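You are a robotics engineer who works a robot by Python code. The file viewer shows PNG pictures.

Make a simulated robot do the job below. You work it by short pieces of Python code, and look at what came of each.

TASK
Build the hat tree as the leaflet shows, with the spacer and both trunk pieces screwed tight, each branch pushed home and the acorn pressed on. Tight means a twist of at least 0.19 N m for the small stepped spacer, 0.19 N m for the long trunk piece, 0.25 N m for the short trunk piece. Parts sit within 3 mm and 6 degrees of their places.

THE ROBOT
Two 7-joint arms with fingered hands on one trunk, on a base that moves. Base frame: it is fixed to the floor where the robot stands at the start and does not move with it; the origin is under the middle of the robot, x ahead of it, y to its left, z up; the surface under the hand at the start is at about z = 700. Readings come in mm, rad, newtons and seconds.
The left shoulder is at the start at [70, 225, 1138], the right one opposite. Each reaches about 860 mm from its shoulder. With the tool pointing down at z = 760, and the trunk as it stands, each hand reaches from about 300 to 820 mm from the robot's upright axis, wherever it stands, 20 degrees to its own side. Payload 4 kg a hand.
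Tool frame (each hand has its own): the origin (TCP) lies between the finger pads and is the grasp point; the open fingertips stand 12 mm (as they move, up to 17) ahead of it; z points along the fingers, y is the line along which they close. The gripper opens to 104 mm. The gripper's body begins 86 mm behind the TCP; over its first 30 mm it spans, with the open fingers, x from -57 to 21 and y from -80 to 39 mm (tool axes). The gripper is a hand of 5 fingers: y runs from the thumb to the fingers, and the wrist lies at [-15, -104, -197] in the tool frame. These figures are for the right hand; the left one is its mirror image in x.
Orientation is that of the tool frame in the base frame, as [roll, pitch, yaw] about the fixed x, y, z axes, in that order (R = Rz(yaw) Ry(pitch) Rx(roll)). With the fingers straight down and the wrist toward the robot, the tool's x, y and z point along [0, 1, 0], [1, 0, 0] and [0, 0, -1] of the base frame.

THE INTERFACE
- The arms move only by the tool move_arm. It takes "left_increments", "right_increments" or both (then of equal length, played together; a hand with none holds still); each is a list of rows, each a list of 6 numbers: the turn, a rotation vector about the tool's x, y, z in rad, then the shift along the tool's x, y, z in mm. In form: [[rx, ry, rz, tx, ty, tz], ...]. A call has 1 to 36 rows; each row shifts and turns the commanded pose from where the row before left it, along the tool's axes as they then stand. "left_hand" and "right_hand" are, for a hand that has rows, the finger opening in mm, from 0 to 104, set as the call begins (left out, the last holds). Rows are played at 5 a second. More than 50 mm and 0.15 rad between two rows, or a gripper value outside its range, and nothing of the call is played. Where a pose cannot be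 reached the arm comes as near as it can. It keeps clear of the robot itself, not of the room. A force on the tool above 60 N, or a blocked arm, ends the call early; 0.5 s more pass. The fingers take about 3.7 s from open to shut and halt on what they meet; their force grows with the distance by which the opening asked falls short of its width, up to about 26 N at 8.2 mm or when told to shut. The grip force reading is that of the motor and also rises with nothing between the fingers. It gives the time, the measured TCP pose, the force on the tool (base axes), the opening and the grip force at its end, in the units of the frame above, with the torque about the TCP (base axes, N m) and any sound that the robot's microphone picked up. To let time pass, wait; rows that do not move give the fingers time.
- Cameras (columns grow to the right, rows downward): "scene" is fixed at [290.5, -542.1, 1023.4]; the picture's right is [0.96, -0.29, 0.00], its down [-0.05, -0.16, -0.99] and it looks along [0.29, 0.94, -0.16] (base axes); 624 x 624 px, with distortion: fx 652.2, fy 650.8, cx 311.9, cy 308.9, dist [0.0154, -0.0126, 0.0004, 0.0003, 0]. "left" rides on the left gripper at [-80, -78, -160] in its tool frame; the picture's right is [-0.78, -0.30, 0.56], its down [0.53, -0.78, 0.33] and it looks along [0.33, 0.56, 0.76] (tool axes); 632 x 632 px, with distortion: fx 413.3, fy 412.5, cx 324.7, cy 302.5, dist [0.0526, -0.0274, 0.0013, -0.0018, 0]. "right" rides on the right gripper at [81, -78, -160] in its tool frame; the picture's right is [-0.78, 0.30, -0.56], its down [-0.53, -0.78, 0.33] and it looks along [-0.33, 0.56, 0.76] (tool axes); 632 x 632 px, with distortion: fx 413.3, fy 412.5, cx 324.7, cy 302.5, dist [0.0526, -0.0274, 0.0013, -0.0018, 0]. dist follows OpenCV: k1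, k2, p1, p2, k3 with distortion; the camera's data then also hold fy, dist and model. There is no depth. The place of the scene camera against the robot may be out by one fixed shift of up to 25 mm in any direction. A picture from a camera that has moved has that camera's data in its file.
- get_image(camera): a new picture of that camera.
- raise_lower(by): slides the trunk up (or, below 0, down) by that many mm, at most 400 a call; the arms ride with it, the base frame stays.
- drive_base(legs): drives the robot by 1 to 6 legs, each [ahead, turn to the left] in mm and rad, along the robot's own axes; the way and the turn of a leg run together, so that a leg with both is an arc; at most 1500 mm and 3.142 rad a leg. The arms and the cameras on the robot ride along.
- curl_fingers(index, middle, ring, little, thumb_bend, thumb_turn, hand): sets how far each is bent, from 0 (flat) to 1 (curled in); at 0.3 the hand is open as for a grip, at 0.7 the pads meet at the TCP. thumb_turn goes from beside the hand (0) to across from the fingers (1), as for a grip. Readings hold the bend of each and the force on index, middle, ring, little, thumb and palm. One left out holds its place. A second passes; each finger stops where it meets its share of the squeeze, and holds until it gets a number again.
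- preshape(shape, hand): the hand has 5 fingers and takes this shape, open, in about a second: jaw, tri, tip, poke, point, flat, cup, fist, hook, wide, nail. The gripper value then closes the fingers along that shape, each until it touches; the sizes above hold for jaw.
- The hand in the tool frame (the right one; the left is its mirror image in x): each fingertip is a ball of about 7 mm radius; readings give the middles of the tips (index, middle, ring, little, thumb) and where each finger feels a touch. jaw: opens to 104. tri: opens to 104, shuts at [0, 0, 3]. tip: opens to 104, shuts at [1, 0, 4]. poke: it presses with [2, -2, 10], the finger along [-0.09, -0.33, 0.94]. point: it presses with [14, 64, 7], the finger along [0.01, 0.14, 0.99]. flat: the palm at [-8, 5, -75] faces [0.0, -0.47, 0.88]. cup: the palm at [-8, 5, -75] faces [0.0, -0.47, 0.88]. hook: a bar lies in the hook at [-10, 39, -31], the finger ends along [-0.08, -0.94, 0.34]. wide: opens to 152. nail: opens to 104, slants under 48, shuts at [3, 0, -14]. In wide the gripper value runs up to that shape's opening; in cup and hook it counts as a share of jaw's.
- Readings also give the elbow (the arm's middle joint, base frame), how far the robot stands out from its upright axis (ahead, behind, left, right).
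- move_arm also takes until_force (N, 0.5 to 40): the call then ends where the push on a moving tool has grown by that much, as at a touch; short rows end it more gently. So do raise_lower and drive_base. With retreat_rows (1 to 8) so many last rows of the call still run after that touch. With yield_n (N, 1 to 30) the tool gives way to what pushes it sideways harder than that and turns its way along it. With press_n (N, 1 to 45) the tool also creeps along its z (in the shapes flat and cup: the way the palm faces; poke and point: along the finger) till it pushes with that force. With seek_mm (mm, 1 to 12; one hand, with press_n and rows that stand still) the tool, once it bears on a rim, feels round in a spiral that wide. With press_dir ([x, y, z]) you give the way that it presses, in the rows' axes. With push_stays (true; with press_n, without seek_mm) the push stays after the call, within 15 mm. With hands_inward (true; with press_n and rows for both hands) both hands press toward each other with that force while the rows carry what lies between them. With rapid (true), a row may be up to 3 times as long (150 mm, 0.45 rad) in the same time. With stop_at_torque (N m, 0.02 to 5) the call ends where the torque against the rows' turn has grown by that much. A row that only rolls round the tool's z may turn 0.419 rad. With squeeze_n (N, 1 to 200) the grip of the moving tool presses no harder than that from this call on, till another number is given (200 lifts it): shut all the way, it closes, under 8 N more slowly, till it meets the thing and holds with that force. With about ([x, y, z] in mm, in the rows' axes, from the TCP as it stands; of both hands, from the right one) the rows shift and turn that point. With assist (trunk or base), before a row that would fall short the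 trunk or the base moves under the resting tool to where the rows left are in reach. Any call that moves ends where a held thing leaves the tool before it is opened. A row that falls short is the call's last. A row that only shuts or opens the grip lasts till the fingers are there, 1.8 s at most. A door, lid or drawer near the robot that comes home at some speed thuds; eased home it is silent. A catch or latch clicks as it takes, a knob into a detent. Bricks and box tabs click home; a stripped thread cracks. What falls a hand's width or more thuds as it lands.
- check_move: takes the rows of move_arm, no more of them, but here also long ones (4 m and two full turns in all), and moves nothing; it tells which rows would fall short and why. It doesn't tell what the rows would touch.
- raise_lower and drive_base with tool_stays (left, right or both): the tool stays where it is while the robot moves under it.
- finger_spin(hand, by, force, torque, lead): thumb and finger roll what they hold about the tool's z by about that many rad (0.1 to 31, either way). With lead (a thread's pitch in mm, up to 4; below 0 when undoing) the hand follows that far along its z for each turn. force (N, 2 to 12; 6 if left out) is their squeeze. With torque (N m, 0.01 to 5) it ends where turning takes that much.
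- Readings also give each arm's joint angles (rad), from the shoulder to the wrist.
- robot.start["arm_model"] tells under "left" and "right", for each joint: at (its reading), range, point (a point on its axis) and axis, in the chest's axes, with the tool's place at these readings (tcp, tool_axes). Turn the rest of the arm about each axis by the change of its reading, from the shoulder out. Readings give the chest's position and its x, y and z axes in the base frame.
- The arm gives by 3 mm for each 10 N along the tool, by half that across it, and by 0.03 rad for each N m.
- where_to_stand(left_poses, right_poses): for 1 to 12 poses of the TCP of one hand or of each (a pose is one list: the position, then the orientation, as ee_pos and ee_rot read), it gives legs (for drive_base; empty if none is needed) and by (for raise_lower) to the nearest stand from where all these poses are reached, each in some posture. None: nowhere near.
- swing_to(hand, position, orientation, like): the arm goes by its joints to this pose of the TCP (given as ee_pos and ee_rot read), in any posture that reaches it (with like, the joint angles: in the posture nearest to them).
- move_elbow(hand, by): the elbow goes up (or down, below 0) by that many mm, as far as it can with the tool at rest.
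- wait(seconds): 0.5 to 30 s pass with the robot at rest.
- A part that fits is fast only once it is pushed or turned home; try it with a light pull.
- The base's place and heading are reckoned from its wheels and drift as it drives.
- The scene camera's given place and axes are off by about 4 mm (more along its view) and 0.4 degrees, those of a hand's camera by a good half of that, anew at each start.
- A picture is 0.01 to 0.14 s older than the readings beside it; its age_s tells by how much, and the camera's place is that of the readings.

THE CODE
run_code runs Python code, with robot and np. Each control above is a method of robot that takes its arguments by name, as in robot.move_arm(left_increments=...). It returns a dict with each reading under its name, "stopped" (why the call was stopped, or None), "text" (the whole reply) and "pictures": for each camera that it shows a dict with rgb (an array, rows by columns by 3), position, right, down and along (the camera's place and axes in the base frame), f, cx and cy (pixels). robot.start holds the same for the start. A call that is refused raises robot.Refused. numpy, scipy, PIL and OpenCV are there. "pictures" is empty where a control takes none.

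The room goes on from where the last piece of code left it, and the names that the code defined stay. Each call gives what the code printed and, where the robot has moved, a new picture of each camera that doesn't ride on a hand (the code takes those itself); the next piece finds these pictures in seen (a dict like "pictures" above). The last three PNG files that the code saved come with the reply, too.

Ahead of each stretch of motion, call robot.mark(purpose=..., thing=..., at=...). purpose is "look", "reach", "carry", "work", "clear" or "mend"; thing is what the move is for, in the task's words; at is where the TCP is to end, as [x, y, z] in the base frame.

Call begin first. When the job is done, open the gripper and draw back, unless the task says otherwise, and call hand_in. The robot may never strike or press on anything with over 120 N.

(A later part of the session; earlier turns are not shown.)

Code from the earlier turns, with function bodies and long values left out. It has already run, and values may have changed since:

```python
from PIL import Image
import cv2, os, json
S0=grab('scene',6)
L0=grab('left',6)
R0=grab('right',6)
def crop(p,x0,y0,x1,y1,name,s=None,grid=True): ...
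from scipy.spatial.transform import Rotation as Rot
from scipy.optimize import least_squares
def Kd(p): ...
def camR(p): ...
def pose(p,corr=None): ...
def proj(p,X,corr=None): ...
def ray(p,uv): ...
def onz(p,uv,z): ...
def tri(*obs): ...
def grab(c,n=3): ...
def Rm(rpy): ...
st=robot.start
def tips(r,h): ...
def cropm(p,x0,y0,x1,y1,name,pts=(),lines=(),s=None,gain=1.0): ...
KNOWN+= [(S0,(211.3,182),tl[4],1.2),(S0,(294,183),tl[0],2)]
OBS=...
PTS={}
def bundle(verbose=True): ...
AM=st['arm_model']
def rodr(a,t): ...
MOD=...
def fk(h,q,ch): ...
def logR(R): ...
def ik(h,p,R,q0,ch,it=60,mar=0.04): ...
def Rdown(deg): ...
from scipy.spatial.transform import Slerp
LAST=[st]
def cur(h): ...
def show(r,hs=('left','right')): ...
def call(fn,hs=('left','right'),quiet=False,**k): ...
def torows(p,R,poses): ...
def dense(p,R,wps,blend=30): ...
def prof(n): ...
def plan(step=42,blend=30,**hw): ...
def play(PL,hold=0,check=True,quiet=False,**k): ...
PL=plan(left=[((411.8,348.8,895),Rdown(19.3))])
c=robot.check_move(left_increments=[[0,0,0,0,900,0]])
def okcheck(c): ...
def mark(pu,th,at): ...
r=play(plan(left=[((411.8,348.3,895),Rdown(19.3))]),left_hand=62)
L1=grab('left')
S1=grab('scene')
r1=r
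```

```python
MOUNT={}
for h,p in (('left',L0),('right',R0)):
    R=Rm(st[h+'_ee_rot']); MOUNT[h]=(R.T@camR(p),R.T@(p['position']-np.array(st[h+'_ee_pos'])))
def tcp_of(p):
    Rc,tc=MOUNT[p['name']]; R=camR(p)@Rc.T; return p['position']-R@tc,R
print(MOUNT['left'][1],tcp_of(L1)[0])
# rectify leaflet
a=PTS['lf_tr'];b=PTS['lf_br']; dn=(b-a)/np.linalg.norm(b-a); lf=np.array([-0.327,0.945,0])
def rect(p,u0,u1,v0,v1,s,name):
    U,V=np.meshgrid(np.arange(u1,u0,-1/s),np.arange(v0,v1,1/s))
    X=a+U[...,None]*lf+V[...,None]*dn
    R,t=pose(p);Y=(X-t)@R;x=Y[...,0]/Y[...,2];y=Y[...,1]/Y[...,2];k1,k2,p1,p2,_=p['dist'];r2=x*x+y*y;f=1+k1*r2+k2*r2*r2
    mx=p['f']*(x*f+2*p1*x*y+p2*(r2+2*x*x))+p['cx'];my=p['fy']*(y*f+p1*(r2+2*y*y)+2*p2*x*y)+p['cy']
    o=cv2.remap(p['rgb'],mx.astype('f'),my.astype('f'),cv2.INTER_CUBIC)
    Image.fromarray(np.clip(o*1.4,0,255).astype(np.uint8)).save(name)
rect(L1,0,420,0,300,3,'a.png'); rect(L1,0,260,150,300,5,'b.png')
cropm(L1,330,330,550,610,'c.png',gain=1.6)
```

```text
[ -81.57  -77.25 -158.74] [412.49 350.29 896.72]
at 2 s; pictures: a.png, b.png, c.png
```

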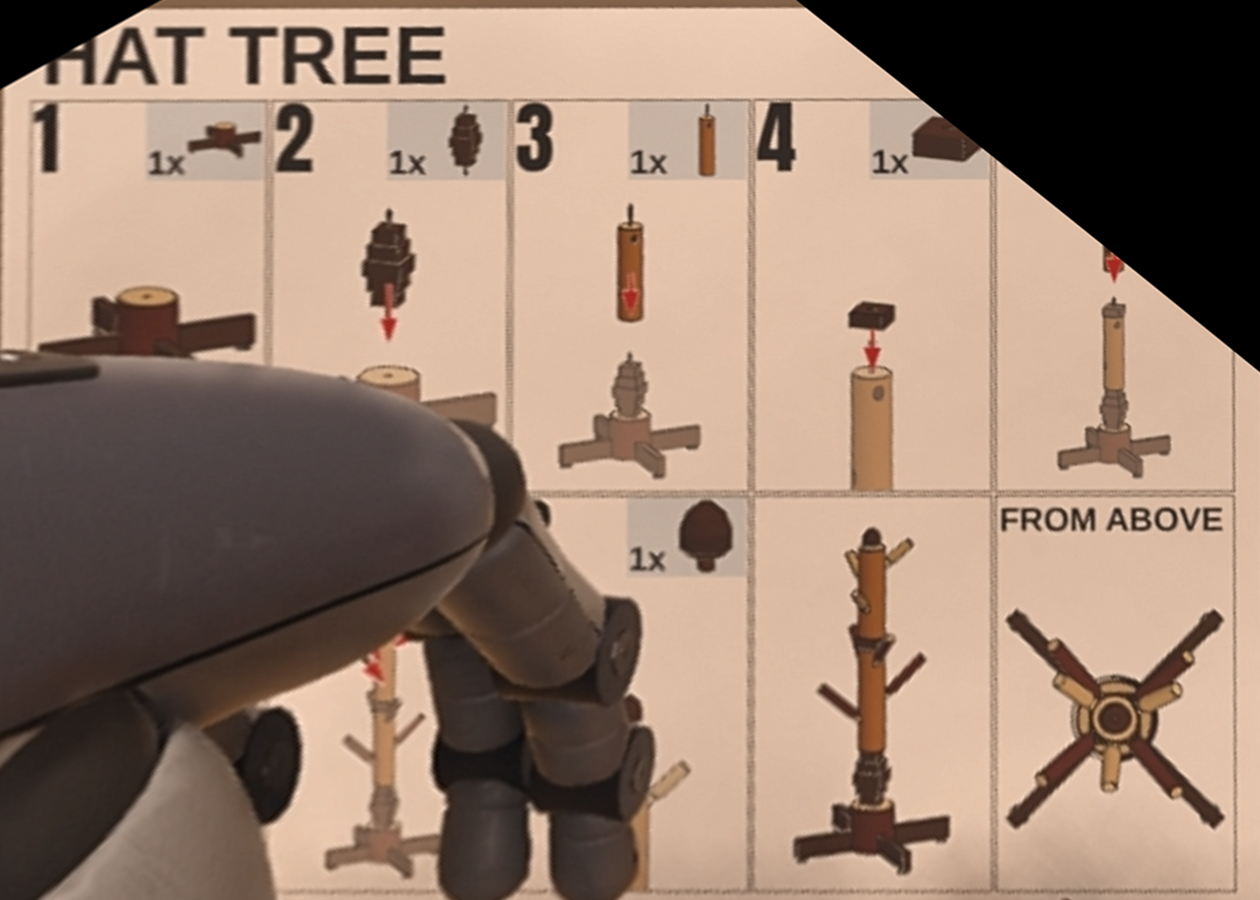

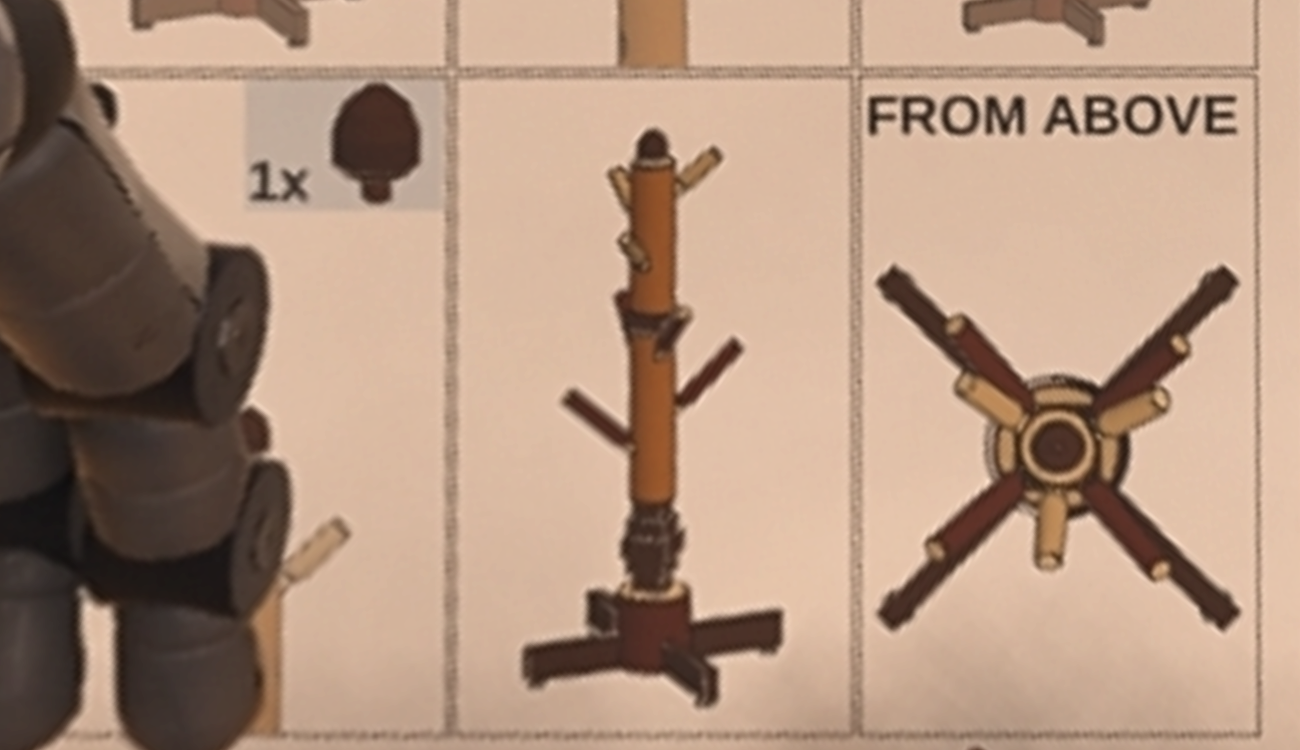

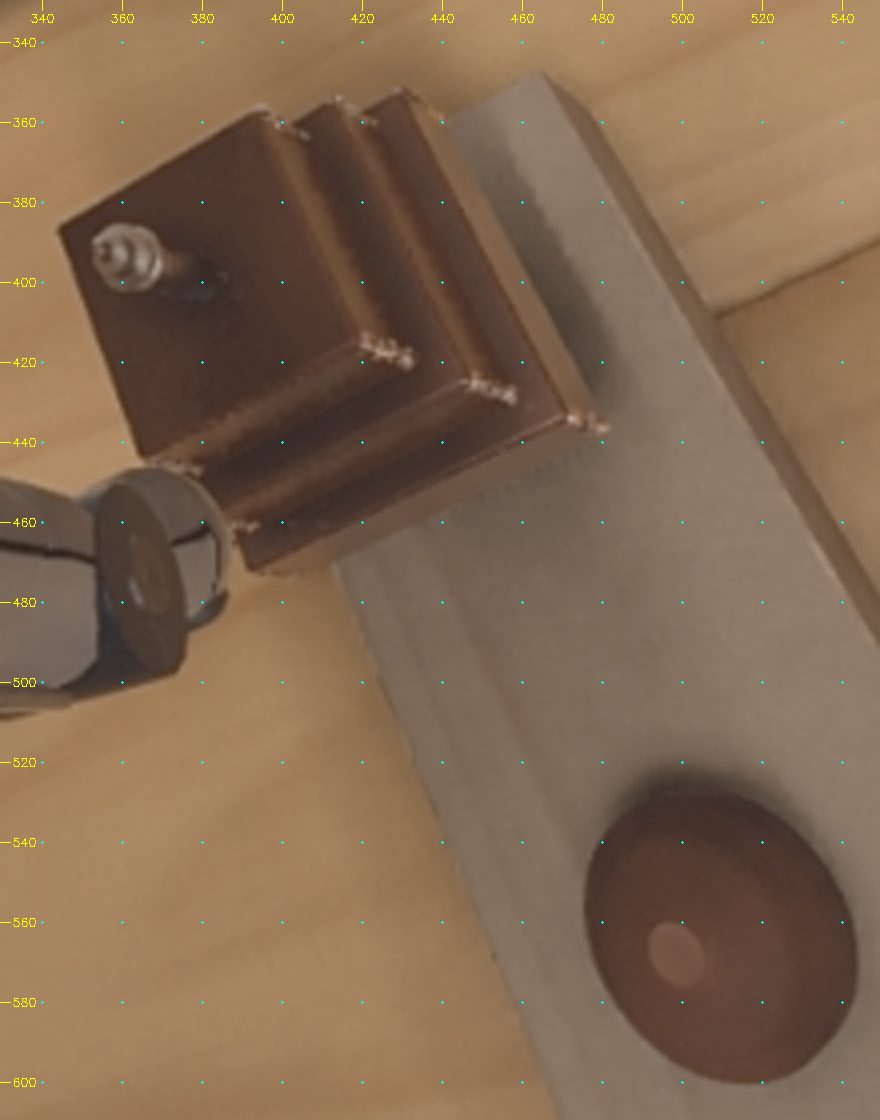

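```python
for k,uv in dict(sp_tip=(355.5,392.3),sp_c1=(419.5,414.5),sp_c2=(394.5,356.5),sp_c3=(364.3,443.5),sp_m1=(471,433.5),sp_m2=(430,351.7),sp_m3=(391.5,472),hold=(464,347.3),lf_br=(538,193.5)).items(): OBS[k].append((L1,uv))
OBS['acorn_top']=[(S0,(152.3,377.5)),(L1,(498.6,568))]
OBS['long_h1']=[(L0,(465.5,191.3)),(L1,(481.5,50.5))]
t1=tips(r1,'left'); KNOWN+=[(S1,(185.3,285.3),t1[4],1.0),(S1,(238.3,281.8),t1[0],1.5)]
bundle(False)
for k in PTS:
    if k[:2] in('sp','ac','lo','ho'): print(k,*tri(*OBS[k]))
c=(PTS['sp_c2']+PTS['sp_c3']+PTS['sp_m2']+PTS['sp_m3'])/4; print(c)
r=play(plan(left=[((c[0],c[1],840.5),Rdown(19.3))],step=20),hold=1,left_hand=54)
L2=grab('left');S2=grab('scene');r2=r
print(tcp_of(L2)[0])
cropm(L2,200,250,520,570,'a.png',[PTS[k] for k in PTS if k.startswith('sp')],gain=1.6)
cropm(S2,160,280,280,410,'b.png',tips(r,'left'),gain=1.4)
```

```text
scene [-0.15 -0.09 -0.01] [-6.81 14.98 13.69]
left [ 0.13 -0.13  0.04] [0.3  0.46 0.49]
right [-0.12 -0.15 -0.05] [-1.2   1.32 -1.31]
long_top [755.13 250.83 905.01] [[0.3, -0.4], [0.2, 0.3]]
long_tip [753.23 249.62 952.22] [[-0.3, 0.4], [-0.1, -0.2]]
sp_top [411.21 349.9  848.21] [[-0.0, 0.0], [-0.0, -0.0]]
sp_tip [411.09 349.42 874.72] [[-0.7, 0.2], [0.1, -0.1], [-0.1, -0.2]]
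sp_c1 [401.1  327.38 849.14] [[-0.1, -0.1], [-0.1, -0.2], [0.1, 0.2]]
sp_c2 [434.05 338.75 847.8 ] [[-0.4, 0.3], [0.3, -0.4], [-0.3, 0.0]]
sp_c3 [389.54 360.15 848.58] [[0.1, -0.4], [-0.4, -0.1], [0.4, 0.3]]
sp_m1 [395.11 315.1  805.58] [[0.0, -0.4], [-0.6, 0.0], [0.5, 0.2]]
sp_m2 [446.65 332.72 804.69] [[0.6, -0.2], [-0.0, 0.2], [0.1, 0.1]]
sp_m3 [376.94 366.64 803.89] [[0.1, -0.6], [-0.7, -0.1], [0.7, 0.4]]
hold [466.72 328.03 737.75] [[-0.1, -0.1], [-0.3, 0.2], [0.3, -0.1]]
acorn_top [327.99 320.81 775.57] [[0.1, 0.0], [-0.0, 0.0]]
long_h1 [731.58 263.52 761.97] [[-0.5, 0.8], [0.4, -0.4]]
[411.8  349.57 826.24]
t 3.7 stopped: None
  left [412.6, 348.3, 837.6] z [-0.007, 0.003, -1.0] yaz 18.9 F [1.0, -0.3, -0.2] T [-0.02, 0.01, -0.03] open 53.5 grip 0.0 ff [0.1, 0.0, 0.0, 0.1, 0.0, 0.1]
   {"left joints allow a turn about the tool's z of": [4.189, -0.524]}
[411.32 349.26 838.46]
at 4 s; pictures: scene, a.png, b.png
```

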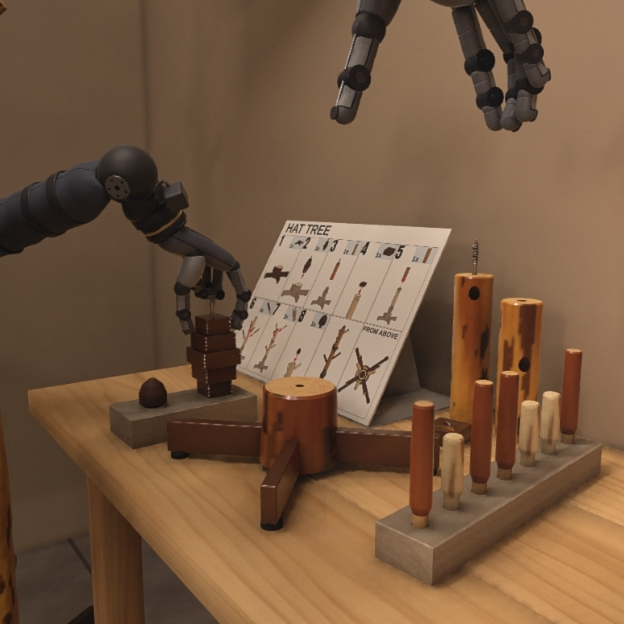

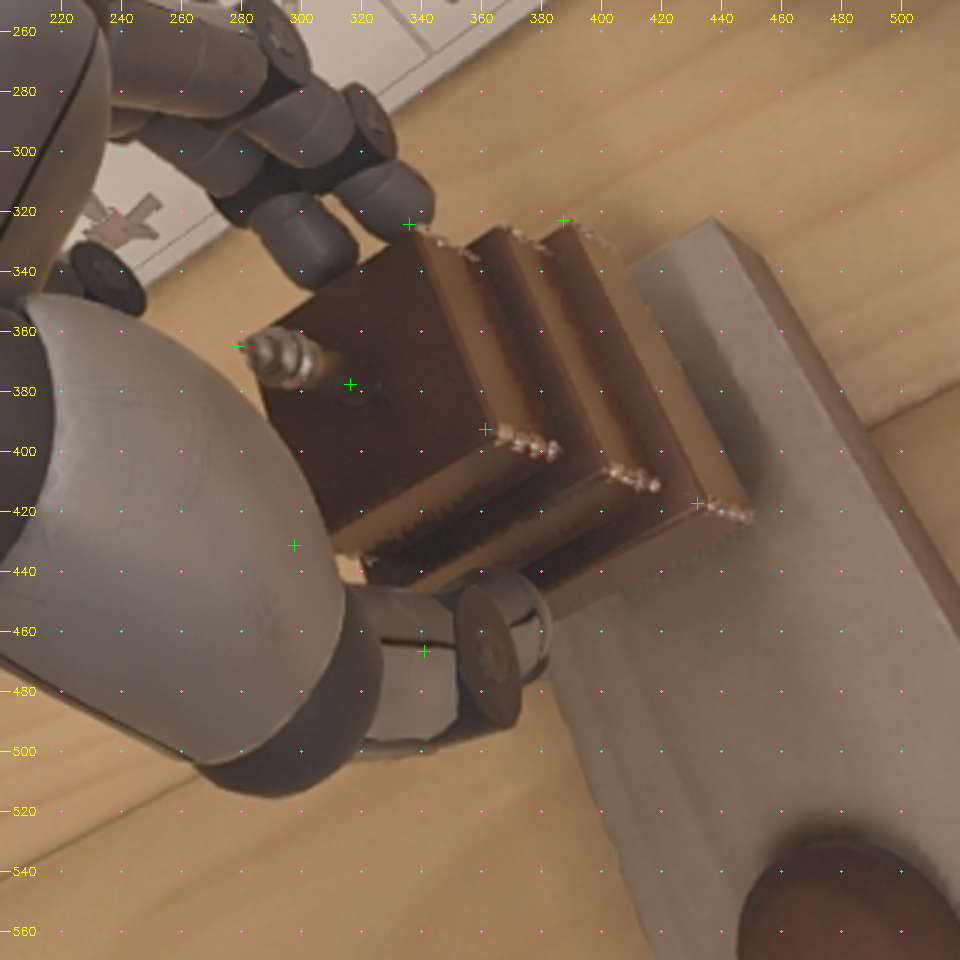

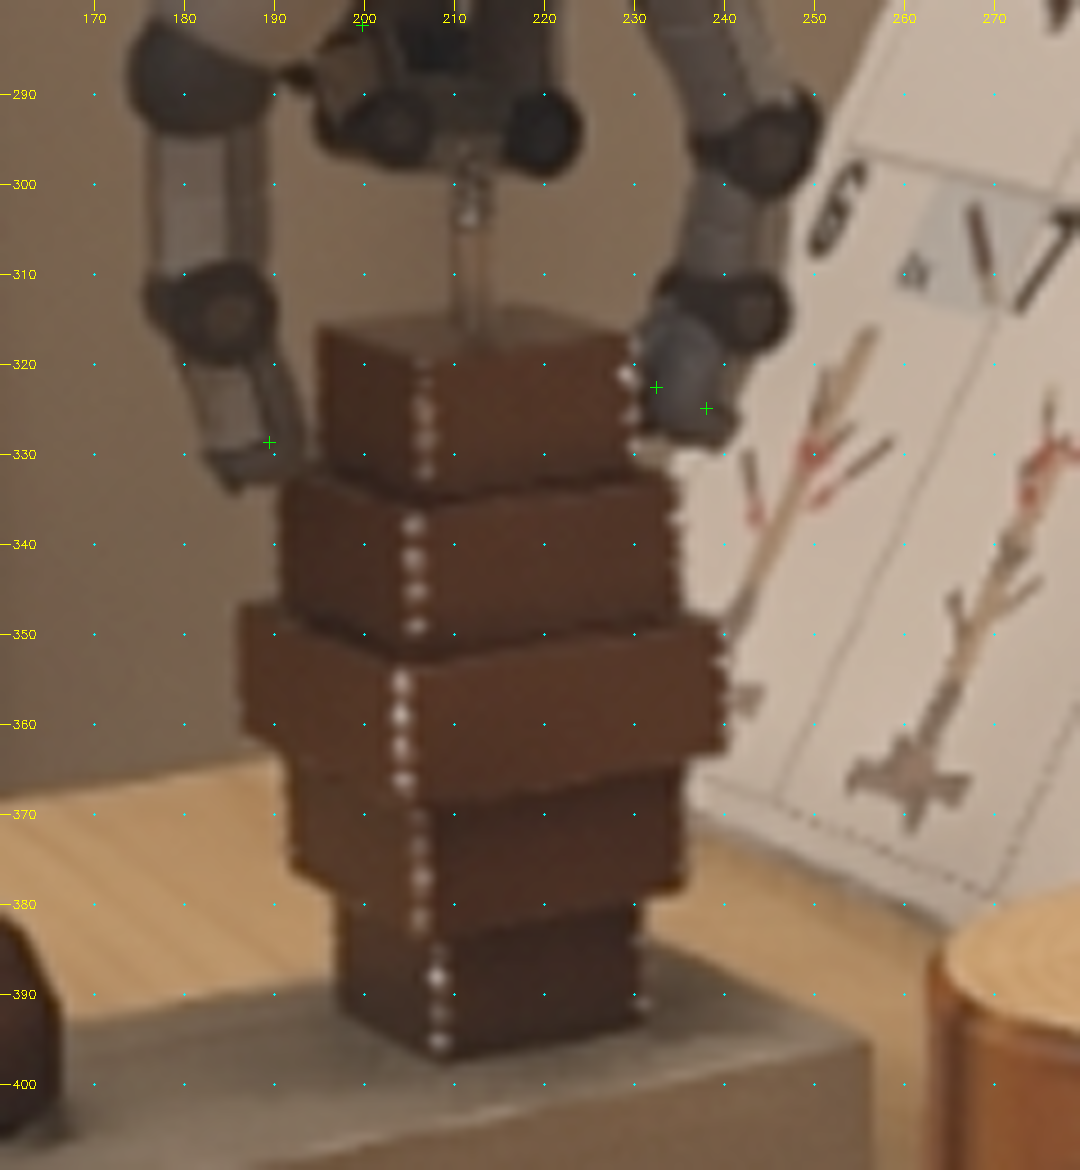

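```python
CMD={'right':(np.array([497.1,-108.1,1064.5]),Rdown(0))}
Rz=Rot.from_rotvec([0.002,0.004,0]).as_matrix()
CMD['left']=(np.array([411.8,348.6,838.3]),Rz@Rdown(19.1)); print(CMD['left'][1][:,2])
def meas(h,r=None):
    r=r or LAST[0]; return np.array(r[h+'_ee_pos'],float),Rm(r[h+'_ee_rot'])
def cur(h): return CMD[h][0].copy(),CMD[h][1].copy()
def fuse(h,g):
    p,R=CMD[h];pm,Rq=meas(h)
    CMD[h]=(p+g*(pm-p),R@Rot.from_rotvec(g*Rot.from_matrix(R.T@Rq).as_rotvec()).as_matrix())
def play(PL,hold=0,check=True,quiet=False,g=0.2,**k):
    rows={h:torows(*cur(h),PL[h])+[[0.]*6]*hold for h in PL}
    n=len(next(iter(rows.values())))
    for i in range(0,n,36):
        part={h+'_increments':b[i:i+36] for h,b in rows.items()}
        if check:
            c=robot.check_move(**part)
            if not okcheck(c): print('CHECK:',c['text']); raise RuntimeError('falls short')
        r=call('move_arm',hs=tuple(PL),quiet=quiet,**part,**k)
        for h in PL:
            if PL[h]: CMD[h]=tuple(np.array(v,float) for v in PL[h][min(i+35,len(PL[h])-1)])
            d=meas(h)[0]-CMD[h][0]; da=Rot.from_matrix(meas(h)[1]@CMD[h][1].T).as_rotvec()
            if not quiet: print('   meas-cmd',d,np.degrees(da))
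            if r['stopped'] or 'press_n' in k or 'yield_n' in k:
                if np.linalg.norm(da)<0.015: CMD[h]=(meas(h)[0],CMD[h][1])
                else: fuse(h,1)
            elif np.linalg.norm(r[h+'_wrist_force'])<4: fuse(h,g)
        if r['stopped']: break
    return r
def grip(h,w,n=1,**k): return play({h:[]},hold=n,check=False,g=0,**{h+'_hand':w},**k)
r=grip('left',20)
print(r['left_fingertips'])
L3=grab('left');S3=grab('scene')
cropm(L3,200,250,520,570,'a.png',[PTS[k] for k in PTS if k.startswith('sp')],gain=1.6)
```

```text
[-0.  0. -1.]
t 5.0 stopped: None
  left [413.0, 348.5, 837.3] z [-0.004, 0.004, -1.0] yaz 18.9 F [1.0, -0.2, 0.3] T [0.01, -0.08, -0.02] open 29.7 grip 26.2 ff [13.7, 11.8, 0.1, 0.0, 23.9, 0.0]
   {'left_mean force': [0.62, -0.02, 0.26], 'left_touch': [[-10.0, 18.9, 5.1], [9.4, 18.5, 4.5], None, None, [0.2, -16.5, 2.4]], 'right_mean force': [-0.06, 0.04, 0.15], "left joints allow a turn about the tool's z of": [4.189, -0.524]}
   meas-cmd [ 1.2 -0.1 -1. ] [ 0.11  0.   -0.18]
[[-9.4, 22.3, 4.3], [9.0, 22.9, 4.3], [25.1, -7.4, -61.0], [35.6, -9.0, -67.3], [-0.3, -22.3, 2.5]]
at 5 s; pictures: scene, a.png
```

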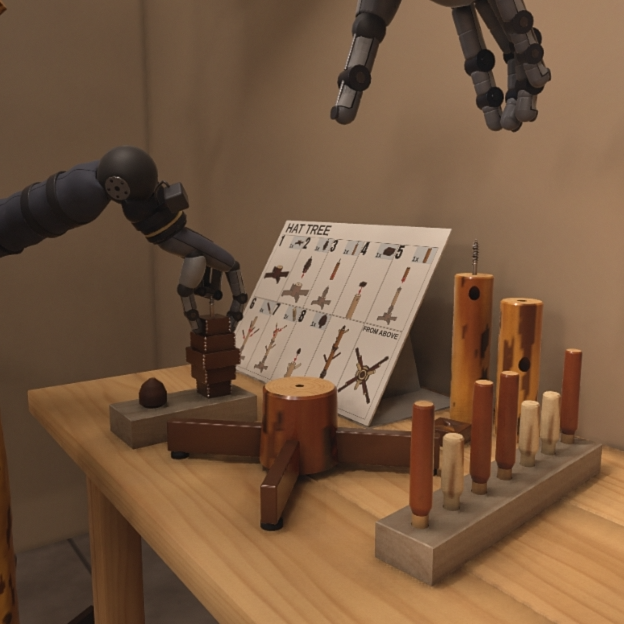

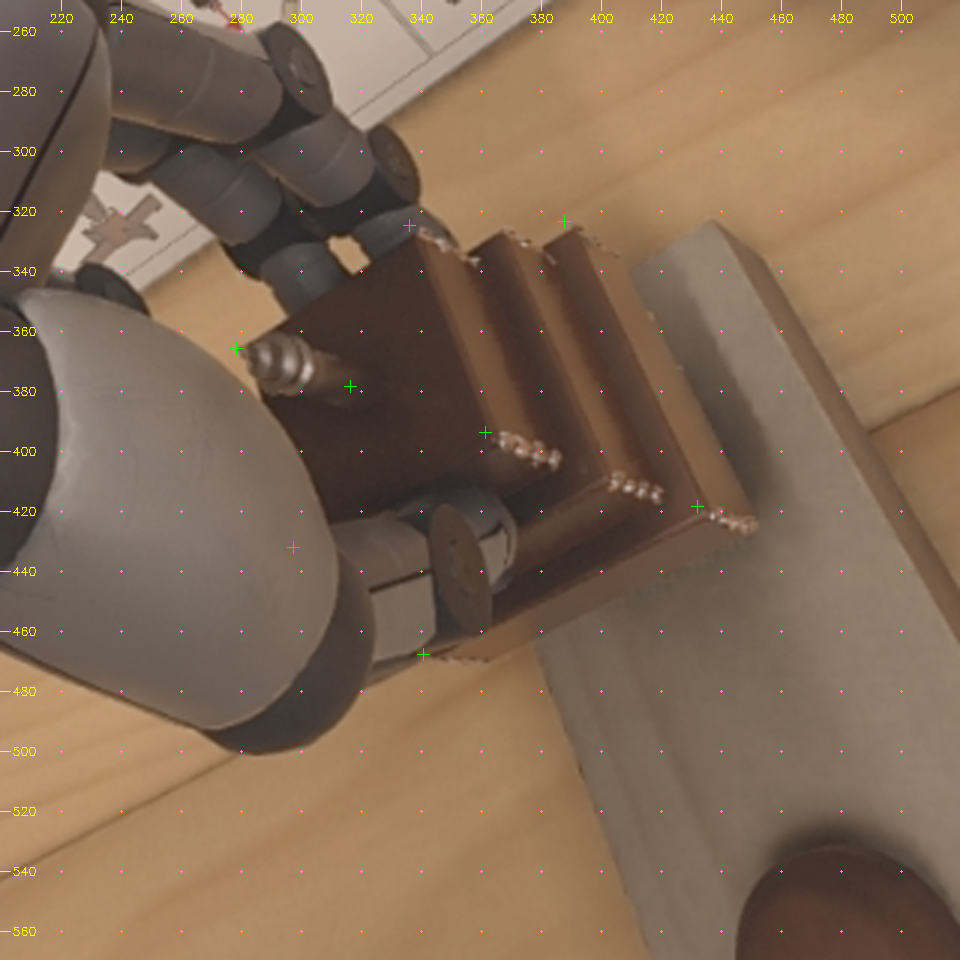

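```python
mark('carry','small stepped spacer',(485,166,921))
p,R=cur('left')
up=[(p+[0,0,d],R) for d in (4,12,24,40)]
at,Ln=dense(p+[0,0,40],R,[(p+[0,0,105],R),((470,206,945),Rdown(25))],blend=45)
r=play({'left':up+[at(u*Ln) for u in prof(8)]},hold=1)
L4=grab('left');S4=grab('scene');r4=r
cropm(L4,250,230,600,560,'a.png',[(485,166,795)],gain=1.6)
cropm(S4,230,210,350,400,'b.png',tips(r,'left'),gain=1.4)
```

```text
t 8.0 stopped: None
  left [469.7, 205.5, 944.4] z [0.004, -0.0, -1.0] yaz 25.1 F [0.3, -0.3, -4.5] T [0.0, 0.0, 0.02] open 28.5 grip 26.2 ff [12.6, 11.6, 0.0, 0.1, 24.0, 0.1]
   {'left_touch': [[-9.1, 19.4, 3.6], [8.7, 18.4, 3.7], None, None, [0.3, -17.6, 1.7]], "left joints allow a turn about the tool's z of": [4.538, -1.745]}
   meas-cmd [-0.3 -0.5 -0.6] [-0.02 -0.24  0.11]
at 8 s; pictures: scene, a.png, b.png
```

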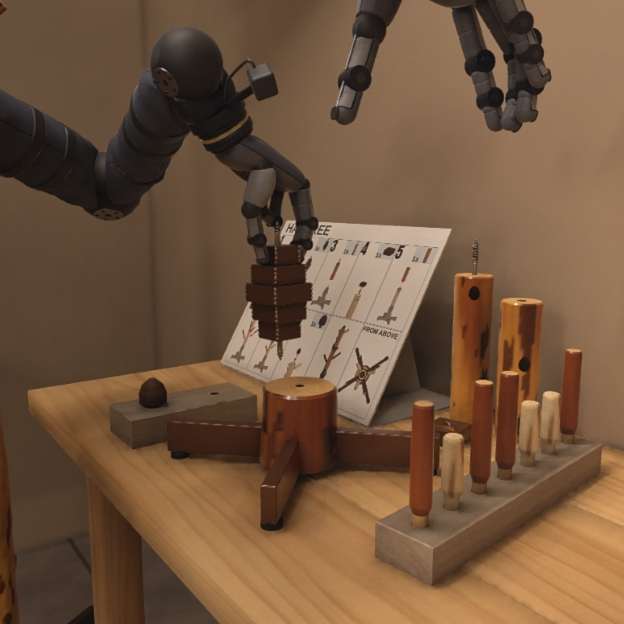

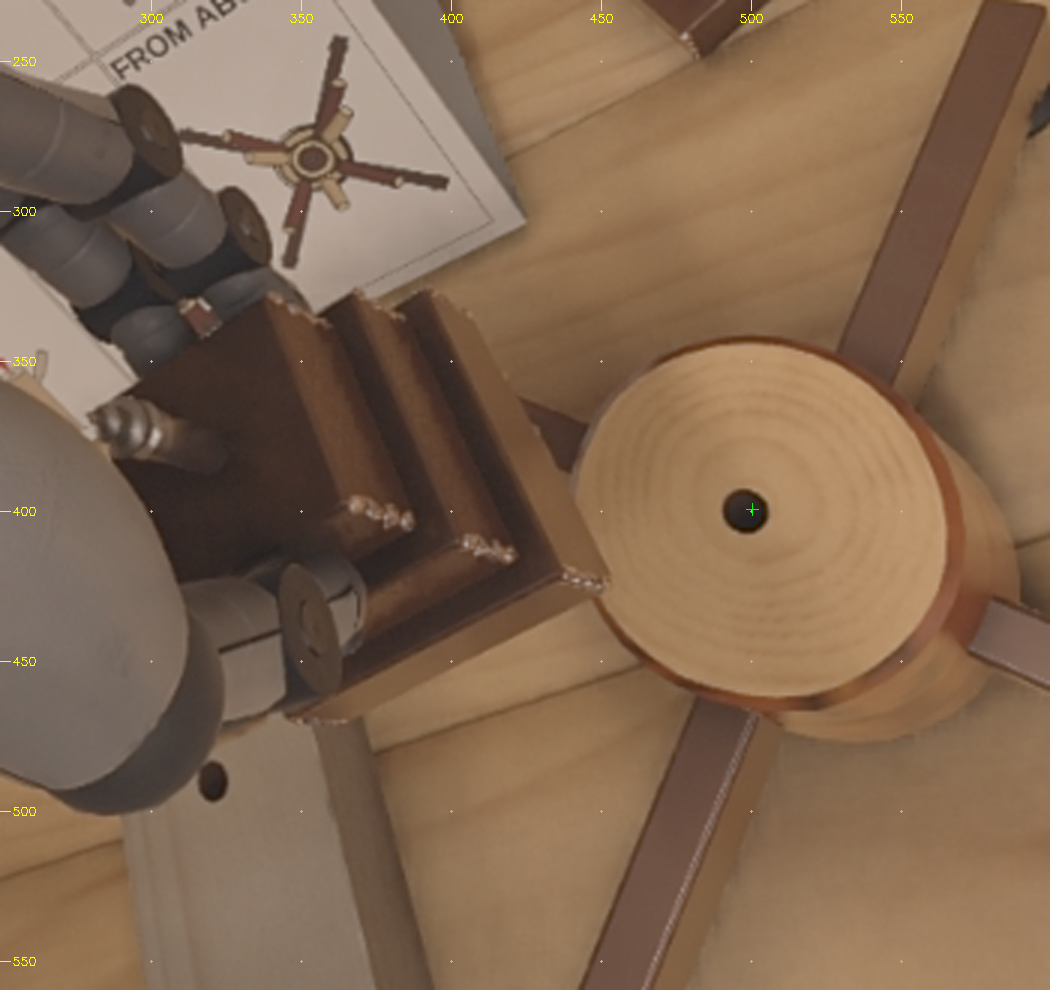

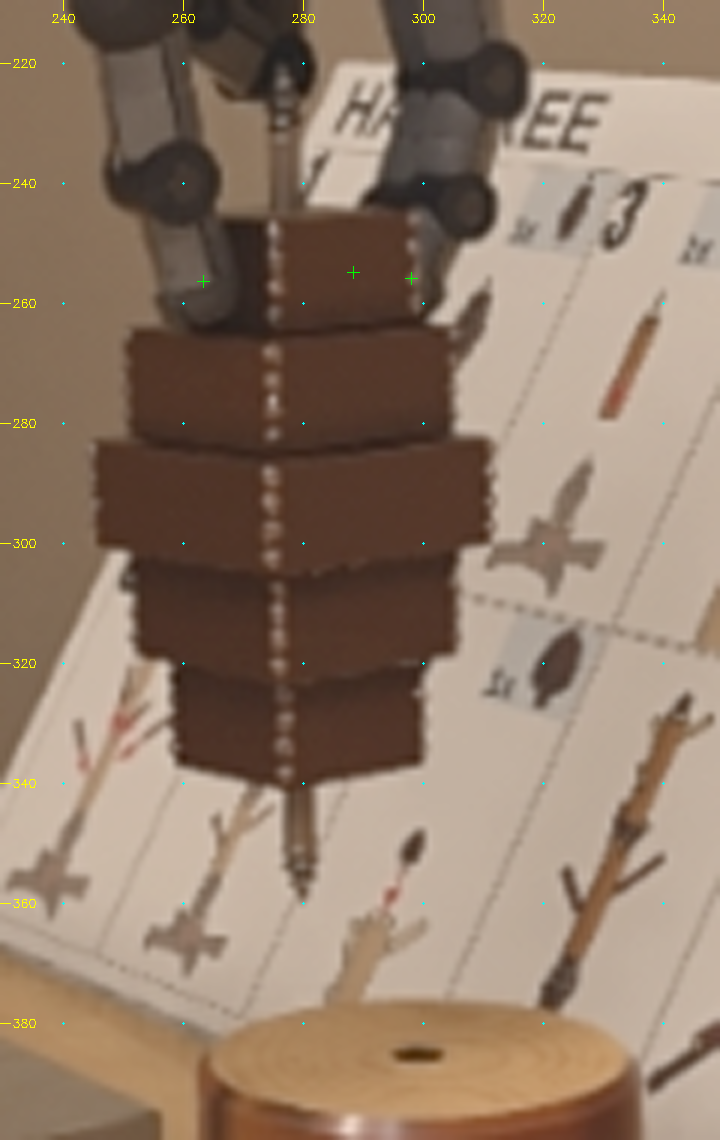

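```python
def fitpose(obs,p0,R0_):
    def res(x):
        R=Rot.from_rotvec(x[3:]).as_matrix()@R0_
        return np.concatenate([(proj(p,x[:3]+R@np.array(m,float))-uv)/(0.5 if p['name']=='scene' else 1) for p,m,uv in obs])
    s=least_squares(res,np.r_[p0,0,0,0],x_scale='jac'); print('res',np.round(s.fun,1))
    return s.x[:3],Rot.from_rotvec(s.x[3:]).as_matrix()@R0_
def RZ(d): return Rot.from_euler('z',d,degrees=True).as_matrix()
a_,b_=17.3,27.3
ob=[(L4,(-a_,-a_,0),(365.5,396)),(L4,(a_,-a_,0),(339,327.5)),(L4,(-b_,-b_,-44),(437,419.5)),(L4,(b_,-b_,-44),(393.5,326)),(L4,(-b_,b_,-44),(344.5,468)),(L4,(0,0,26.5),(280,368)),(L4,(-b_,-b_,-66),(453,425.5)),
(S4,(0,0,26.5),(276.5,220)),(S4,(0,0,-136.5),(279.8,359.5)),(S4,(-b_,b_,-44),(245,282.7)),(S4,(b_,-b_,-44),(311.3,282.3)),(S4,(-b_,-b_,-44),(274.7,285.3)),(S4,(a_,-a_,0),(299,244.5)),(S4,(-a_,-a_,0),(275,245.3)),(S4,(-a_,a_,-110),(258.5,336.7)),(S4,(a_,-a_,-110),(300.3,336.3)),(S4,(-a_,-a_,-110),(276.8,340.7))]
ps,Rs=fitpose(ob,[470,206,955],RZ(25))
print(ps,Rot.from_matrix(RZ(-25)@Rs).as_rotvec(degrees=True),'tip',ps+Rs@[0,0,-136.5])
print('hub',tri((S0,(299,385.2)),(L4,(498,399.8))))
print('holder hole',tri((S4,(214.3,393.3)),(L4,(320.5,490))))
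print(cur('left'),tcp_of(L4)[0])
```

```text
res [-0.6  0.3 -0.9 -0.8  0.7  1.7 -1.8 -0.9 -0.1  1.1  0.6 -1.8  1.   0.8  0.6  2.   0.2 -1.3  0.7 -1.3 -0.2 -1.6 -0.4  1.1 -1.2 -1.4 -0.1  0.1  0.8
  0.9 -0.5  1.4  0.8  1.3]
[468.94 205.95 954.53] [-0.93 -0.28 -0.05] tip [470.48 204.22 818.05]
hub (array([484.34, 167.62, 794.7 ]), [[0.6, -0.1], [-0.1, 0.3]])
holder hole (array([412.95, 350.33, 737.79]), [[0.5, 0.1], [-0.1, 0.3]])
(array([470., 206., 945.]), array([[-0.42,  0.91,  0.  ],
       [ 0.91,  0.42,  0.  ],
       [-0.  ,  0.  , -1.  ]])) [469.86 207.07 945.1 ]
at 8 s; pictures: none, as the robot has not moved
```

```python
HUB=np.array([484.3,167.6,794.7])
r=play(plan(left=[((484.1,168.2,940),Rdown(30)),((484.1,168.2,926),Rdown(30))],step=16,blend=10),hold=1)
S5=grab('scene')
r=play(plan(left=[((484.3,167.6,893),Rdown(30))],step=3),until_force=7)
S6=grab('scene');L6=grab('left')
cropm(S5,250,300,350,410,'a.png',gain=1.4)
cropm(S6,250,300,350,410,'b.png',gain=1.4)
print(r['text'])
```

```text
t 9.4 stopped: None
  left [483.0, 168.5, 926.9] z [0.001, 0.002, -1.0] yaz 29.9 F [-0.3, -0.4, -4.7] T [-0.02, -0.01, 0.03] open 28.6 grip 25.8 ff [13.1, 12.1, 0.0, 0.0, 24.6, 0.0]
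   {'left_touch': [[-8.9, 17.5, 3.7], [8.4, 17.3, 3.1], None, None, [0.3, -18.2, 1.8]], "left joints allow a turn about the tool's z of": [4.538, -1.222]}
   meas-cmd [-1.1  0.3  0.9] [ 0.1  -0.05 -0.08]
t 11.8 stopped: stopped in row 9 (left hand): the force on the tool changed by as much as was asked; the commanded pose now lies on the row's line, as far along as the tool got
  left [485.4, 167.2, 909.6] z [-0.001, 0.001, -1.0] yaz 29.9 F [2.0, -2.4, -2.9] T [-0.04, 0.04, 0.0] open 28.6 grip 26.5 ff [13.2, 11.4, 0.0, 0.0, 24.5, 0.0]
   {'left_touch': [[-8.9, 17.6, 4.0], [8.7, 18.3, 2.4], None, None, [-0.1, -17.9, 3.1]], "left joints allow a turn about the tool's z of": [4.538, -1.222], 'stopped in row 9 (left hand)': "the force on the tool changed by as much as was asked; the commanded pose now lies on the row's line, as far along as the tool got"}
   meas-cmd [ 1.1 -0.4 16.6] [ 0.03  0.06 -0.08]
time: 11.8
left_ee_pos: [485.4, 167.2, 909.6]
left_ee_rot: [-3.141, -0.001, 2.093]
left_wrist_force: [2.0, -2.4, -2.9]
left_wrist_torque: [-0.04, 0.04, 0.0]
left_opening: 28.6
left_grip_force: 26.5
left_shape: tri
left_bend: [0.59, 0.59, 1.0, 1.0, 0.57, 1.0]
left_finger forces: [13.2, 11.4, 0.0, 0.0, 24.5, 0.0]
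left_fingertips: [[-8.6, 21.6, 3.5], [9.3, 21.8, 2.2], [24.8, -4.8, -66.7], [37.3, -5.0, -69.4], [0.8, -22.9, 2.2]]
left_touch: [[-8.9, 17.6, 4.0], [8.7, 18.3, 2.4], -, -, [-0.1, -17.9, 3.1]]
left_joint angles: [1.372, 0.737, -1.457, 2.178, 0.817, -1.85, 1.841]
left_elbow: [322.6, 432.3, 1088.1]
right_ee_pos: [497.2, -107.9, 1066.8]
right_ee_rot: [3.141, 0.001, 1.571]
right_wrist_force: [-0.6, 0.4, 0.0]
right_wrist_torque: [-0.01, 0.02, -0.01]
right_opening: 104.0
right_grip_force: 0.2
right_shape: jaw
right_bend: [0.3, 0.3, 0.3, 0.3, 0.3, 0.97]
right_finger forces: [0.0, 0.0, 0.0, 0.0, 0.0, 0.1]
right_fingertips: [[6.8, 57.3, 2.1], [-10.6, 60.0, 3.9], [-28.0, 58.5, -0.1], [-42.7, 57.5, -19.9], [0.0, -59.1, 2.2]]
right_joint angles: [1.449, 0.583, -0.998, 2.072, 1.042, -1.916, 1.21]
right_elbow: [355.6, -389.7, 1113.0]
left joints allow a turn about the tool's z of: [4.538, -1.222]
trunk travel left (down, up): [-633.0, 307.0]
robot x, y, heading: [0.7, 2.6, 0.0]
stands out: [574.0, 270.0, 498.0, 469.0]
chest position: [1.8, -0.8, 1138.5]
chest axes: [[1.0, -0.0001, -0.0007], [0.0001, 1.0, 0.0004], [0.0007, -0.0004, 1.0]]
stopped in row 9 (left hand): the force on the tool changed by as much as was asked; the commanded pose now lies on the row's line, as far along as the tool got
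at 12 s; pictures: scene, a.png, b.png
```

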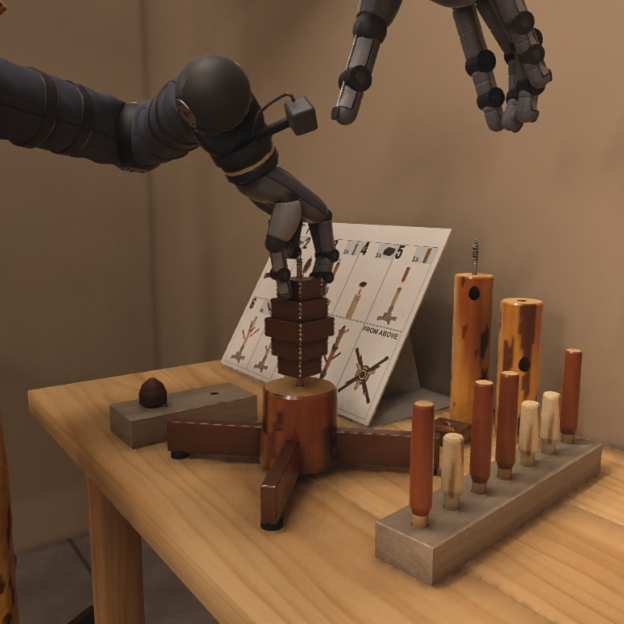

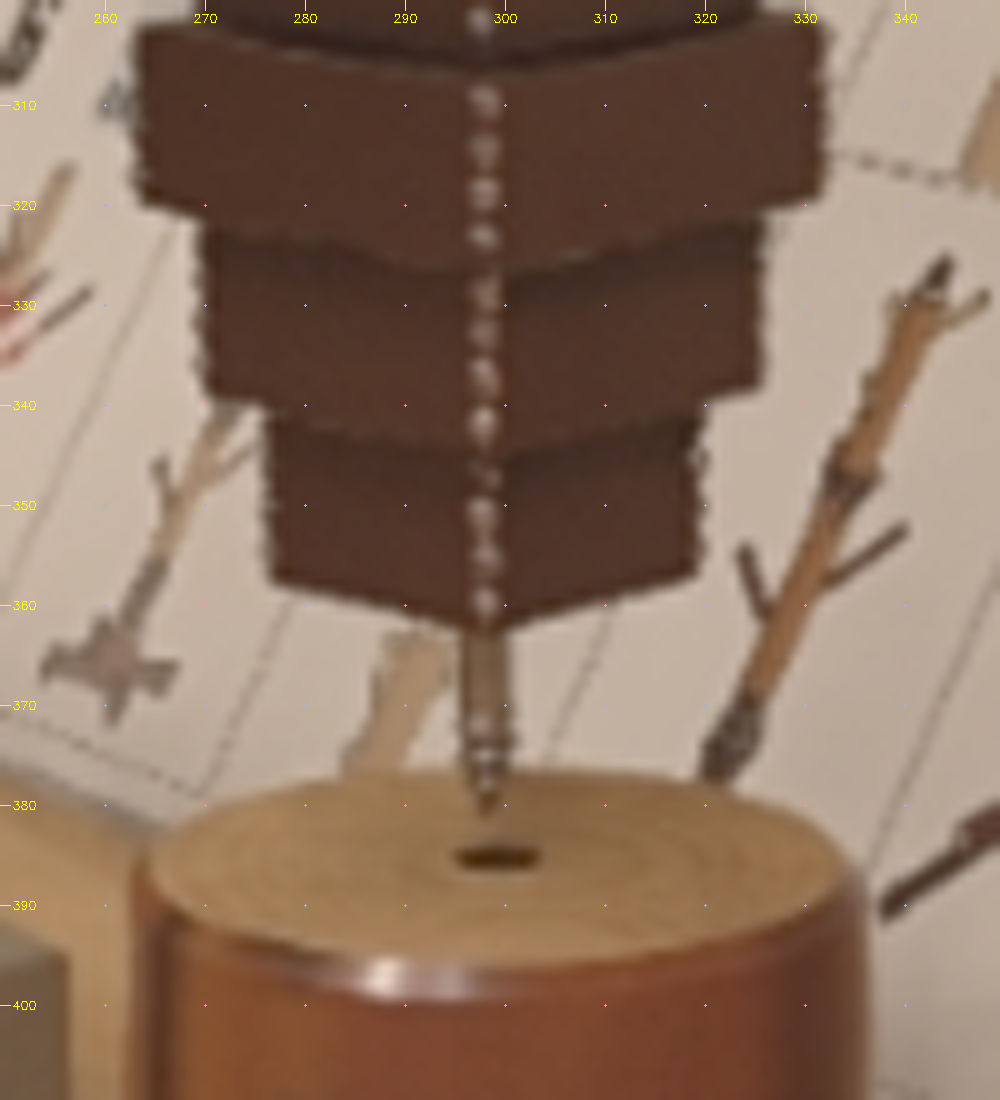

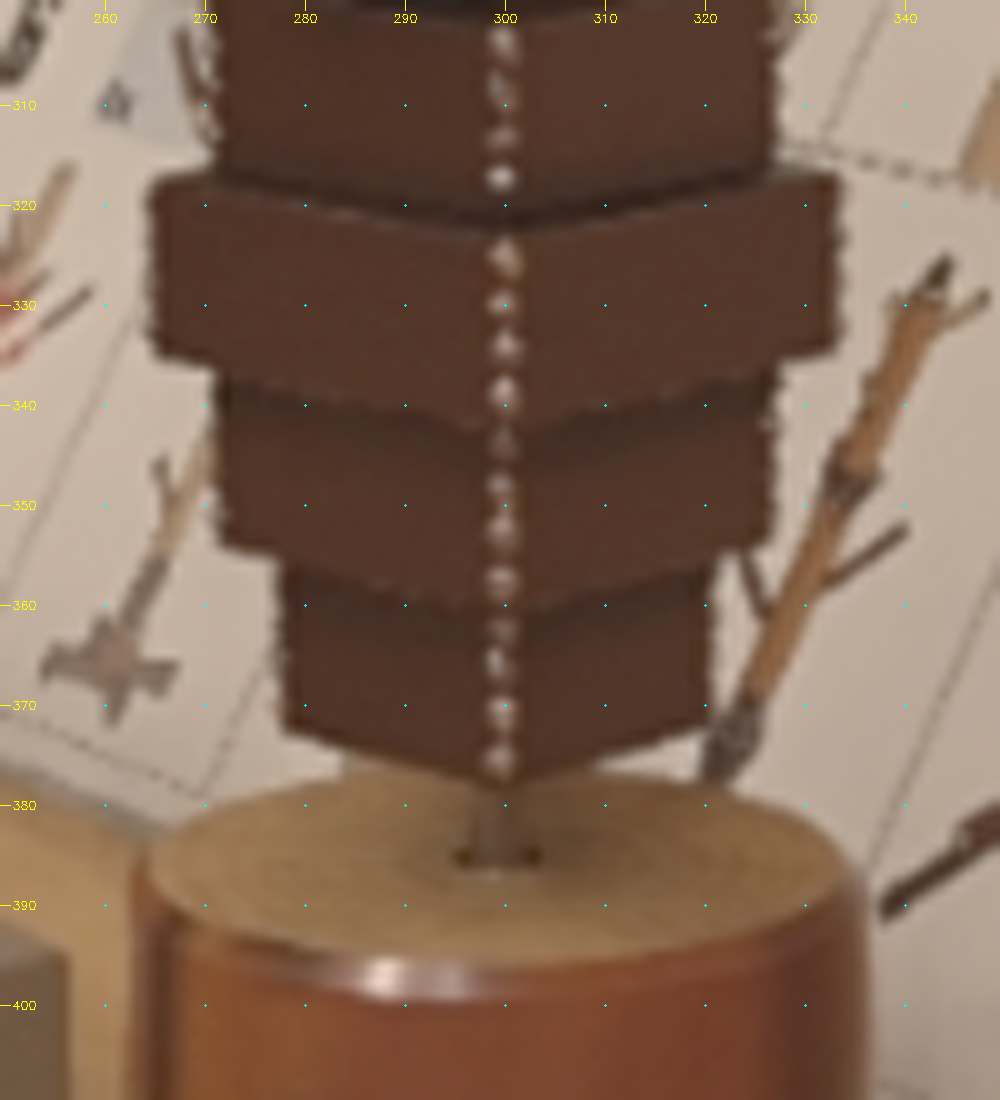

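```python
def yaz(h):
    R=meas(h)[1]; return np.degrees(np.arctan2(R[1,1],R[0,1]))
def roll(h,deg,n,dz=0,pre=0,hold=0,quiet=False,**k):
    # deg>0: clockwise seen from above
    w=np.diff(np.r_[0,prof(n)])
    rows=[[0.]*6]*pre+[[0,0,float(np.radians(deg)*u),0,0,float(dz*u)] for u in w]+[[0.]*6]*hold
    r=call('move_arm',hs=(h,),quiet=quiet,**{h+'_increments':rows},**k)
    p,R=CMD[h]
    if r['stopped']:
        d=Rot.from_matrix(R.T@meas(h)[1]).as_rotvec()[2]; R=R@RZ(np.degrees(d))
    else: R=R@RZ(deg)
    p=p+R[:,2]*dz
    if r['stopped'] or 'press_n' in k: p=np.array([p[0],p[1],meas(h)[0][2]])
    CMD[h]=(p,R)
    return r
CMD['left']=(np.array([484.3,167.9,909.6]),Rdown(30))
mark('work','small stepped spacer',(484.3,167.6,895))
r=roll('left',180,14,press_n=4,stop_at_torque=0.28)
S7=grab('scene')
cropm(S7,250,300,350,410,'a.png',gain=1.4)
```

```text
t 15.0 stopped: None
  left [483.9, 169.5, 908.3] z [0.003, -0.003, -1.0] yaz -150.0 F [-3.4, -1.1, 1.1] T [0.0, 0.03, 0.03] open 28.4 grip 26.5 ff [15.3, 13.4, 0.0, 0.1, 23.5, 0.0]
   {'left_touch': [[-9.8, 18.7, 5.0], [6.2, 18.2, 3.4], None, None, [0.1, -18.8, 2.3]], "left joints allow a turn about the tool's z of": [1.396, -4.363]}
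at 15 s; pictures: scene, a.png
```

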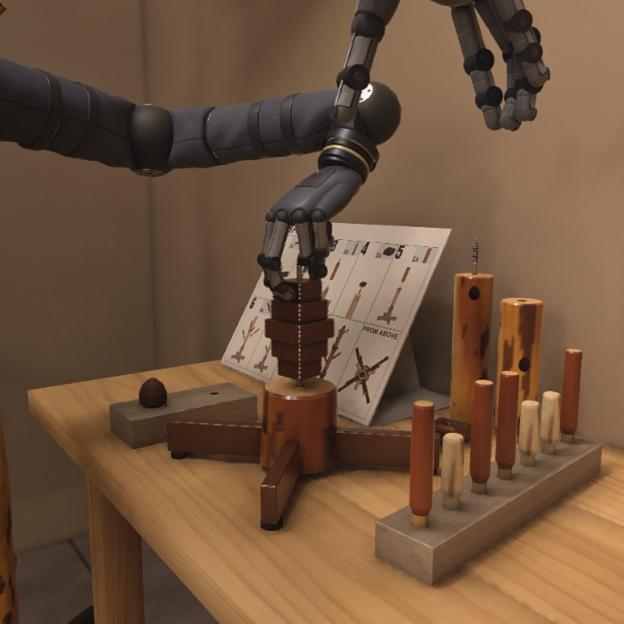

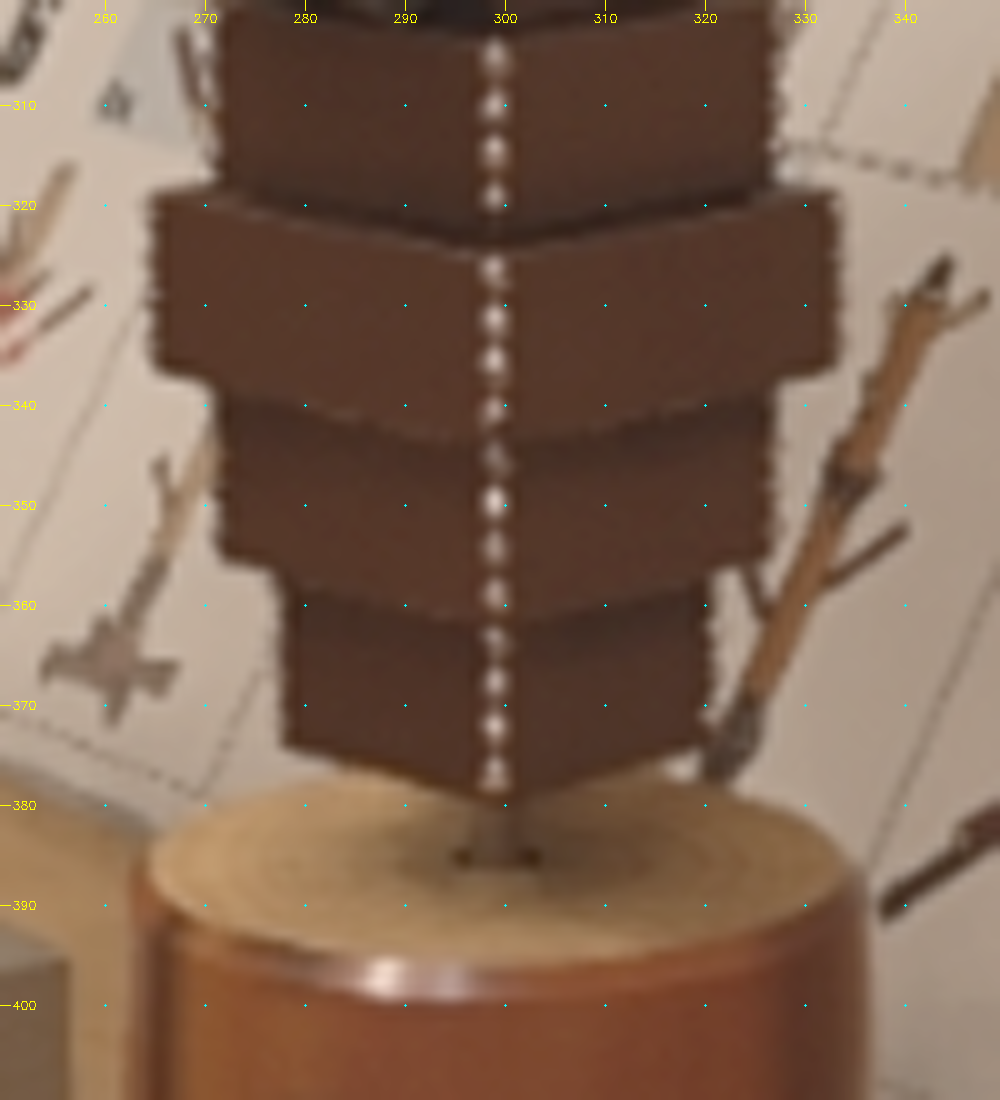

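```python
def stroke(h,wopen,wshut,deg=180,back=180,dzb=0,tq=0.28,press=4,n=12,nb=10):
    r=roll(h,-back,nb,dz=dzb,pre=1,quiet=True,**{h+'_hand':wopen})
    print(' back',r[h+'_ee_pos'],round(yaz(h),1),r[h+'_wrist_force'],r['stopped'])
    if r['stopped']: return r
    r=grip(h,wshut,quiet=True)
    print(' grip',r[h+'_opening'],r[h+'_wrist_force'],r[h+'_wrist_torque'],r[h+'_finger forces'],r.get(h+'_touch'))
    return roll(h,deg,n,press_n=press,stop_at_torque=tq)
r=stroke('left',60,20,dzb=-2)
S8=grab('scene')
cropm(S8,250,260,350,410,'a.png',gain=1.4)
```

```text
back [485.2, 168.7, 907.5] 30.1 [0.6, 0.9, 0.1] None
 grip 27.8 [-0.6, 0.3, 0.5] [0.03, -0.01, 0.06] [13.1, 11.6, 0.0, 0.1, 24.3, 0.0] [[-11.5, 19.0, 7.0], [9.9, 16.7, 3.2], None, None, [0.7, -19.5, 2.5]]
t 23.9 stopped: None
  left [483.3, 167.2, 905.7] z [0.005, 0.001, -1.0] yaz -149.9 F [-3.7, -0.2, 4.1] T [-0.07, 0.13, 0.06] open 27.2 grip 23.2 ff [13.3, 11.7, 0.0, 0.1, 21.4, 0.1]
   {'left_touch': [[-11.6, 18.9, 8.0], [8.7, 17.1, 3.6], None, None, [-1.7, -19.2, 2.9]], "left joints allow a turn about the tool's z of": [1.396, -4.363]}
at 24 s; pictures: scene, a.png
```

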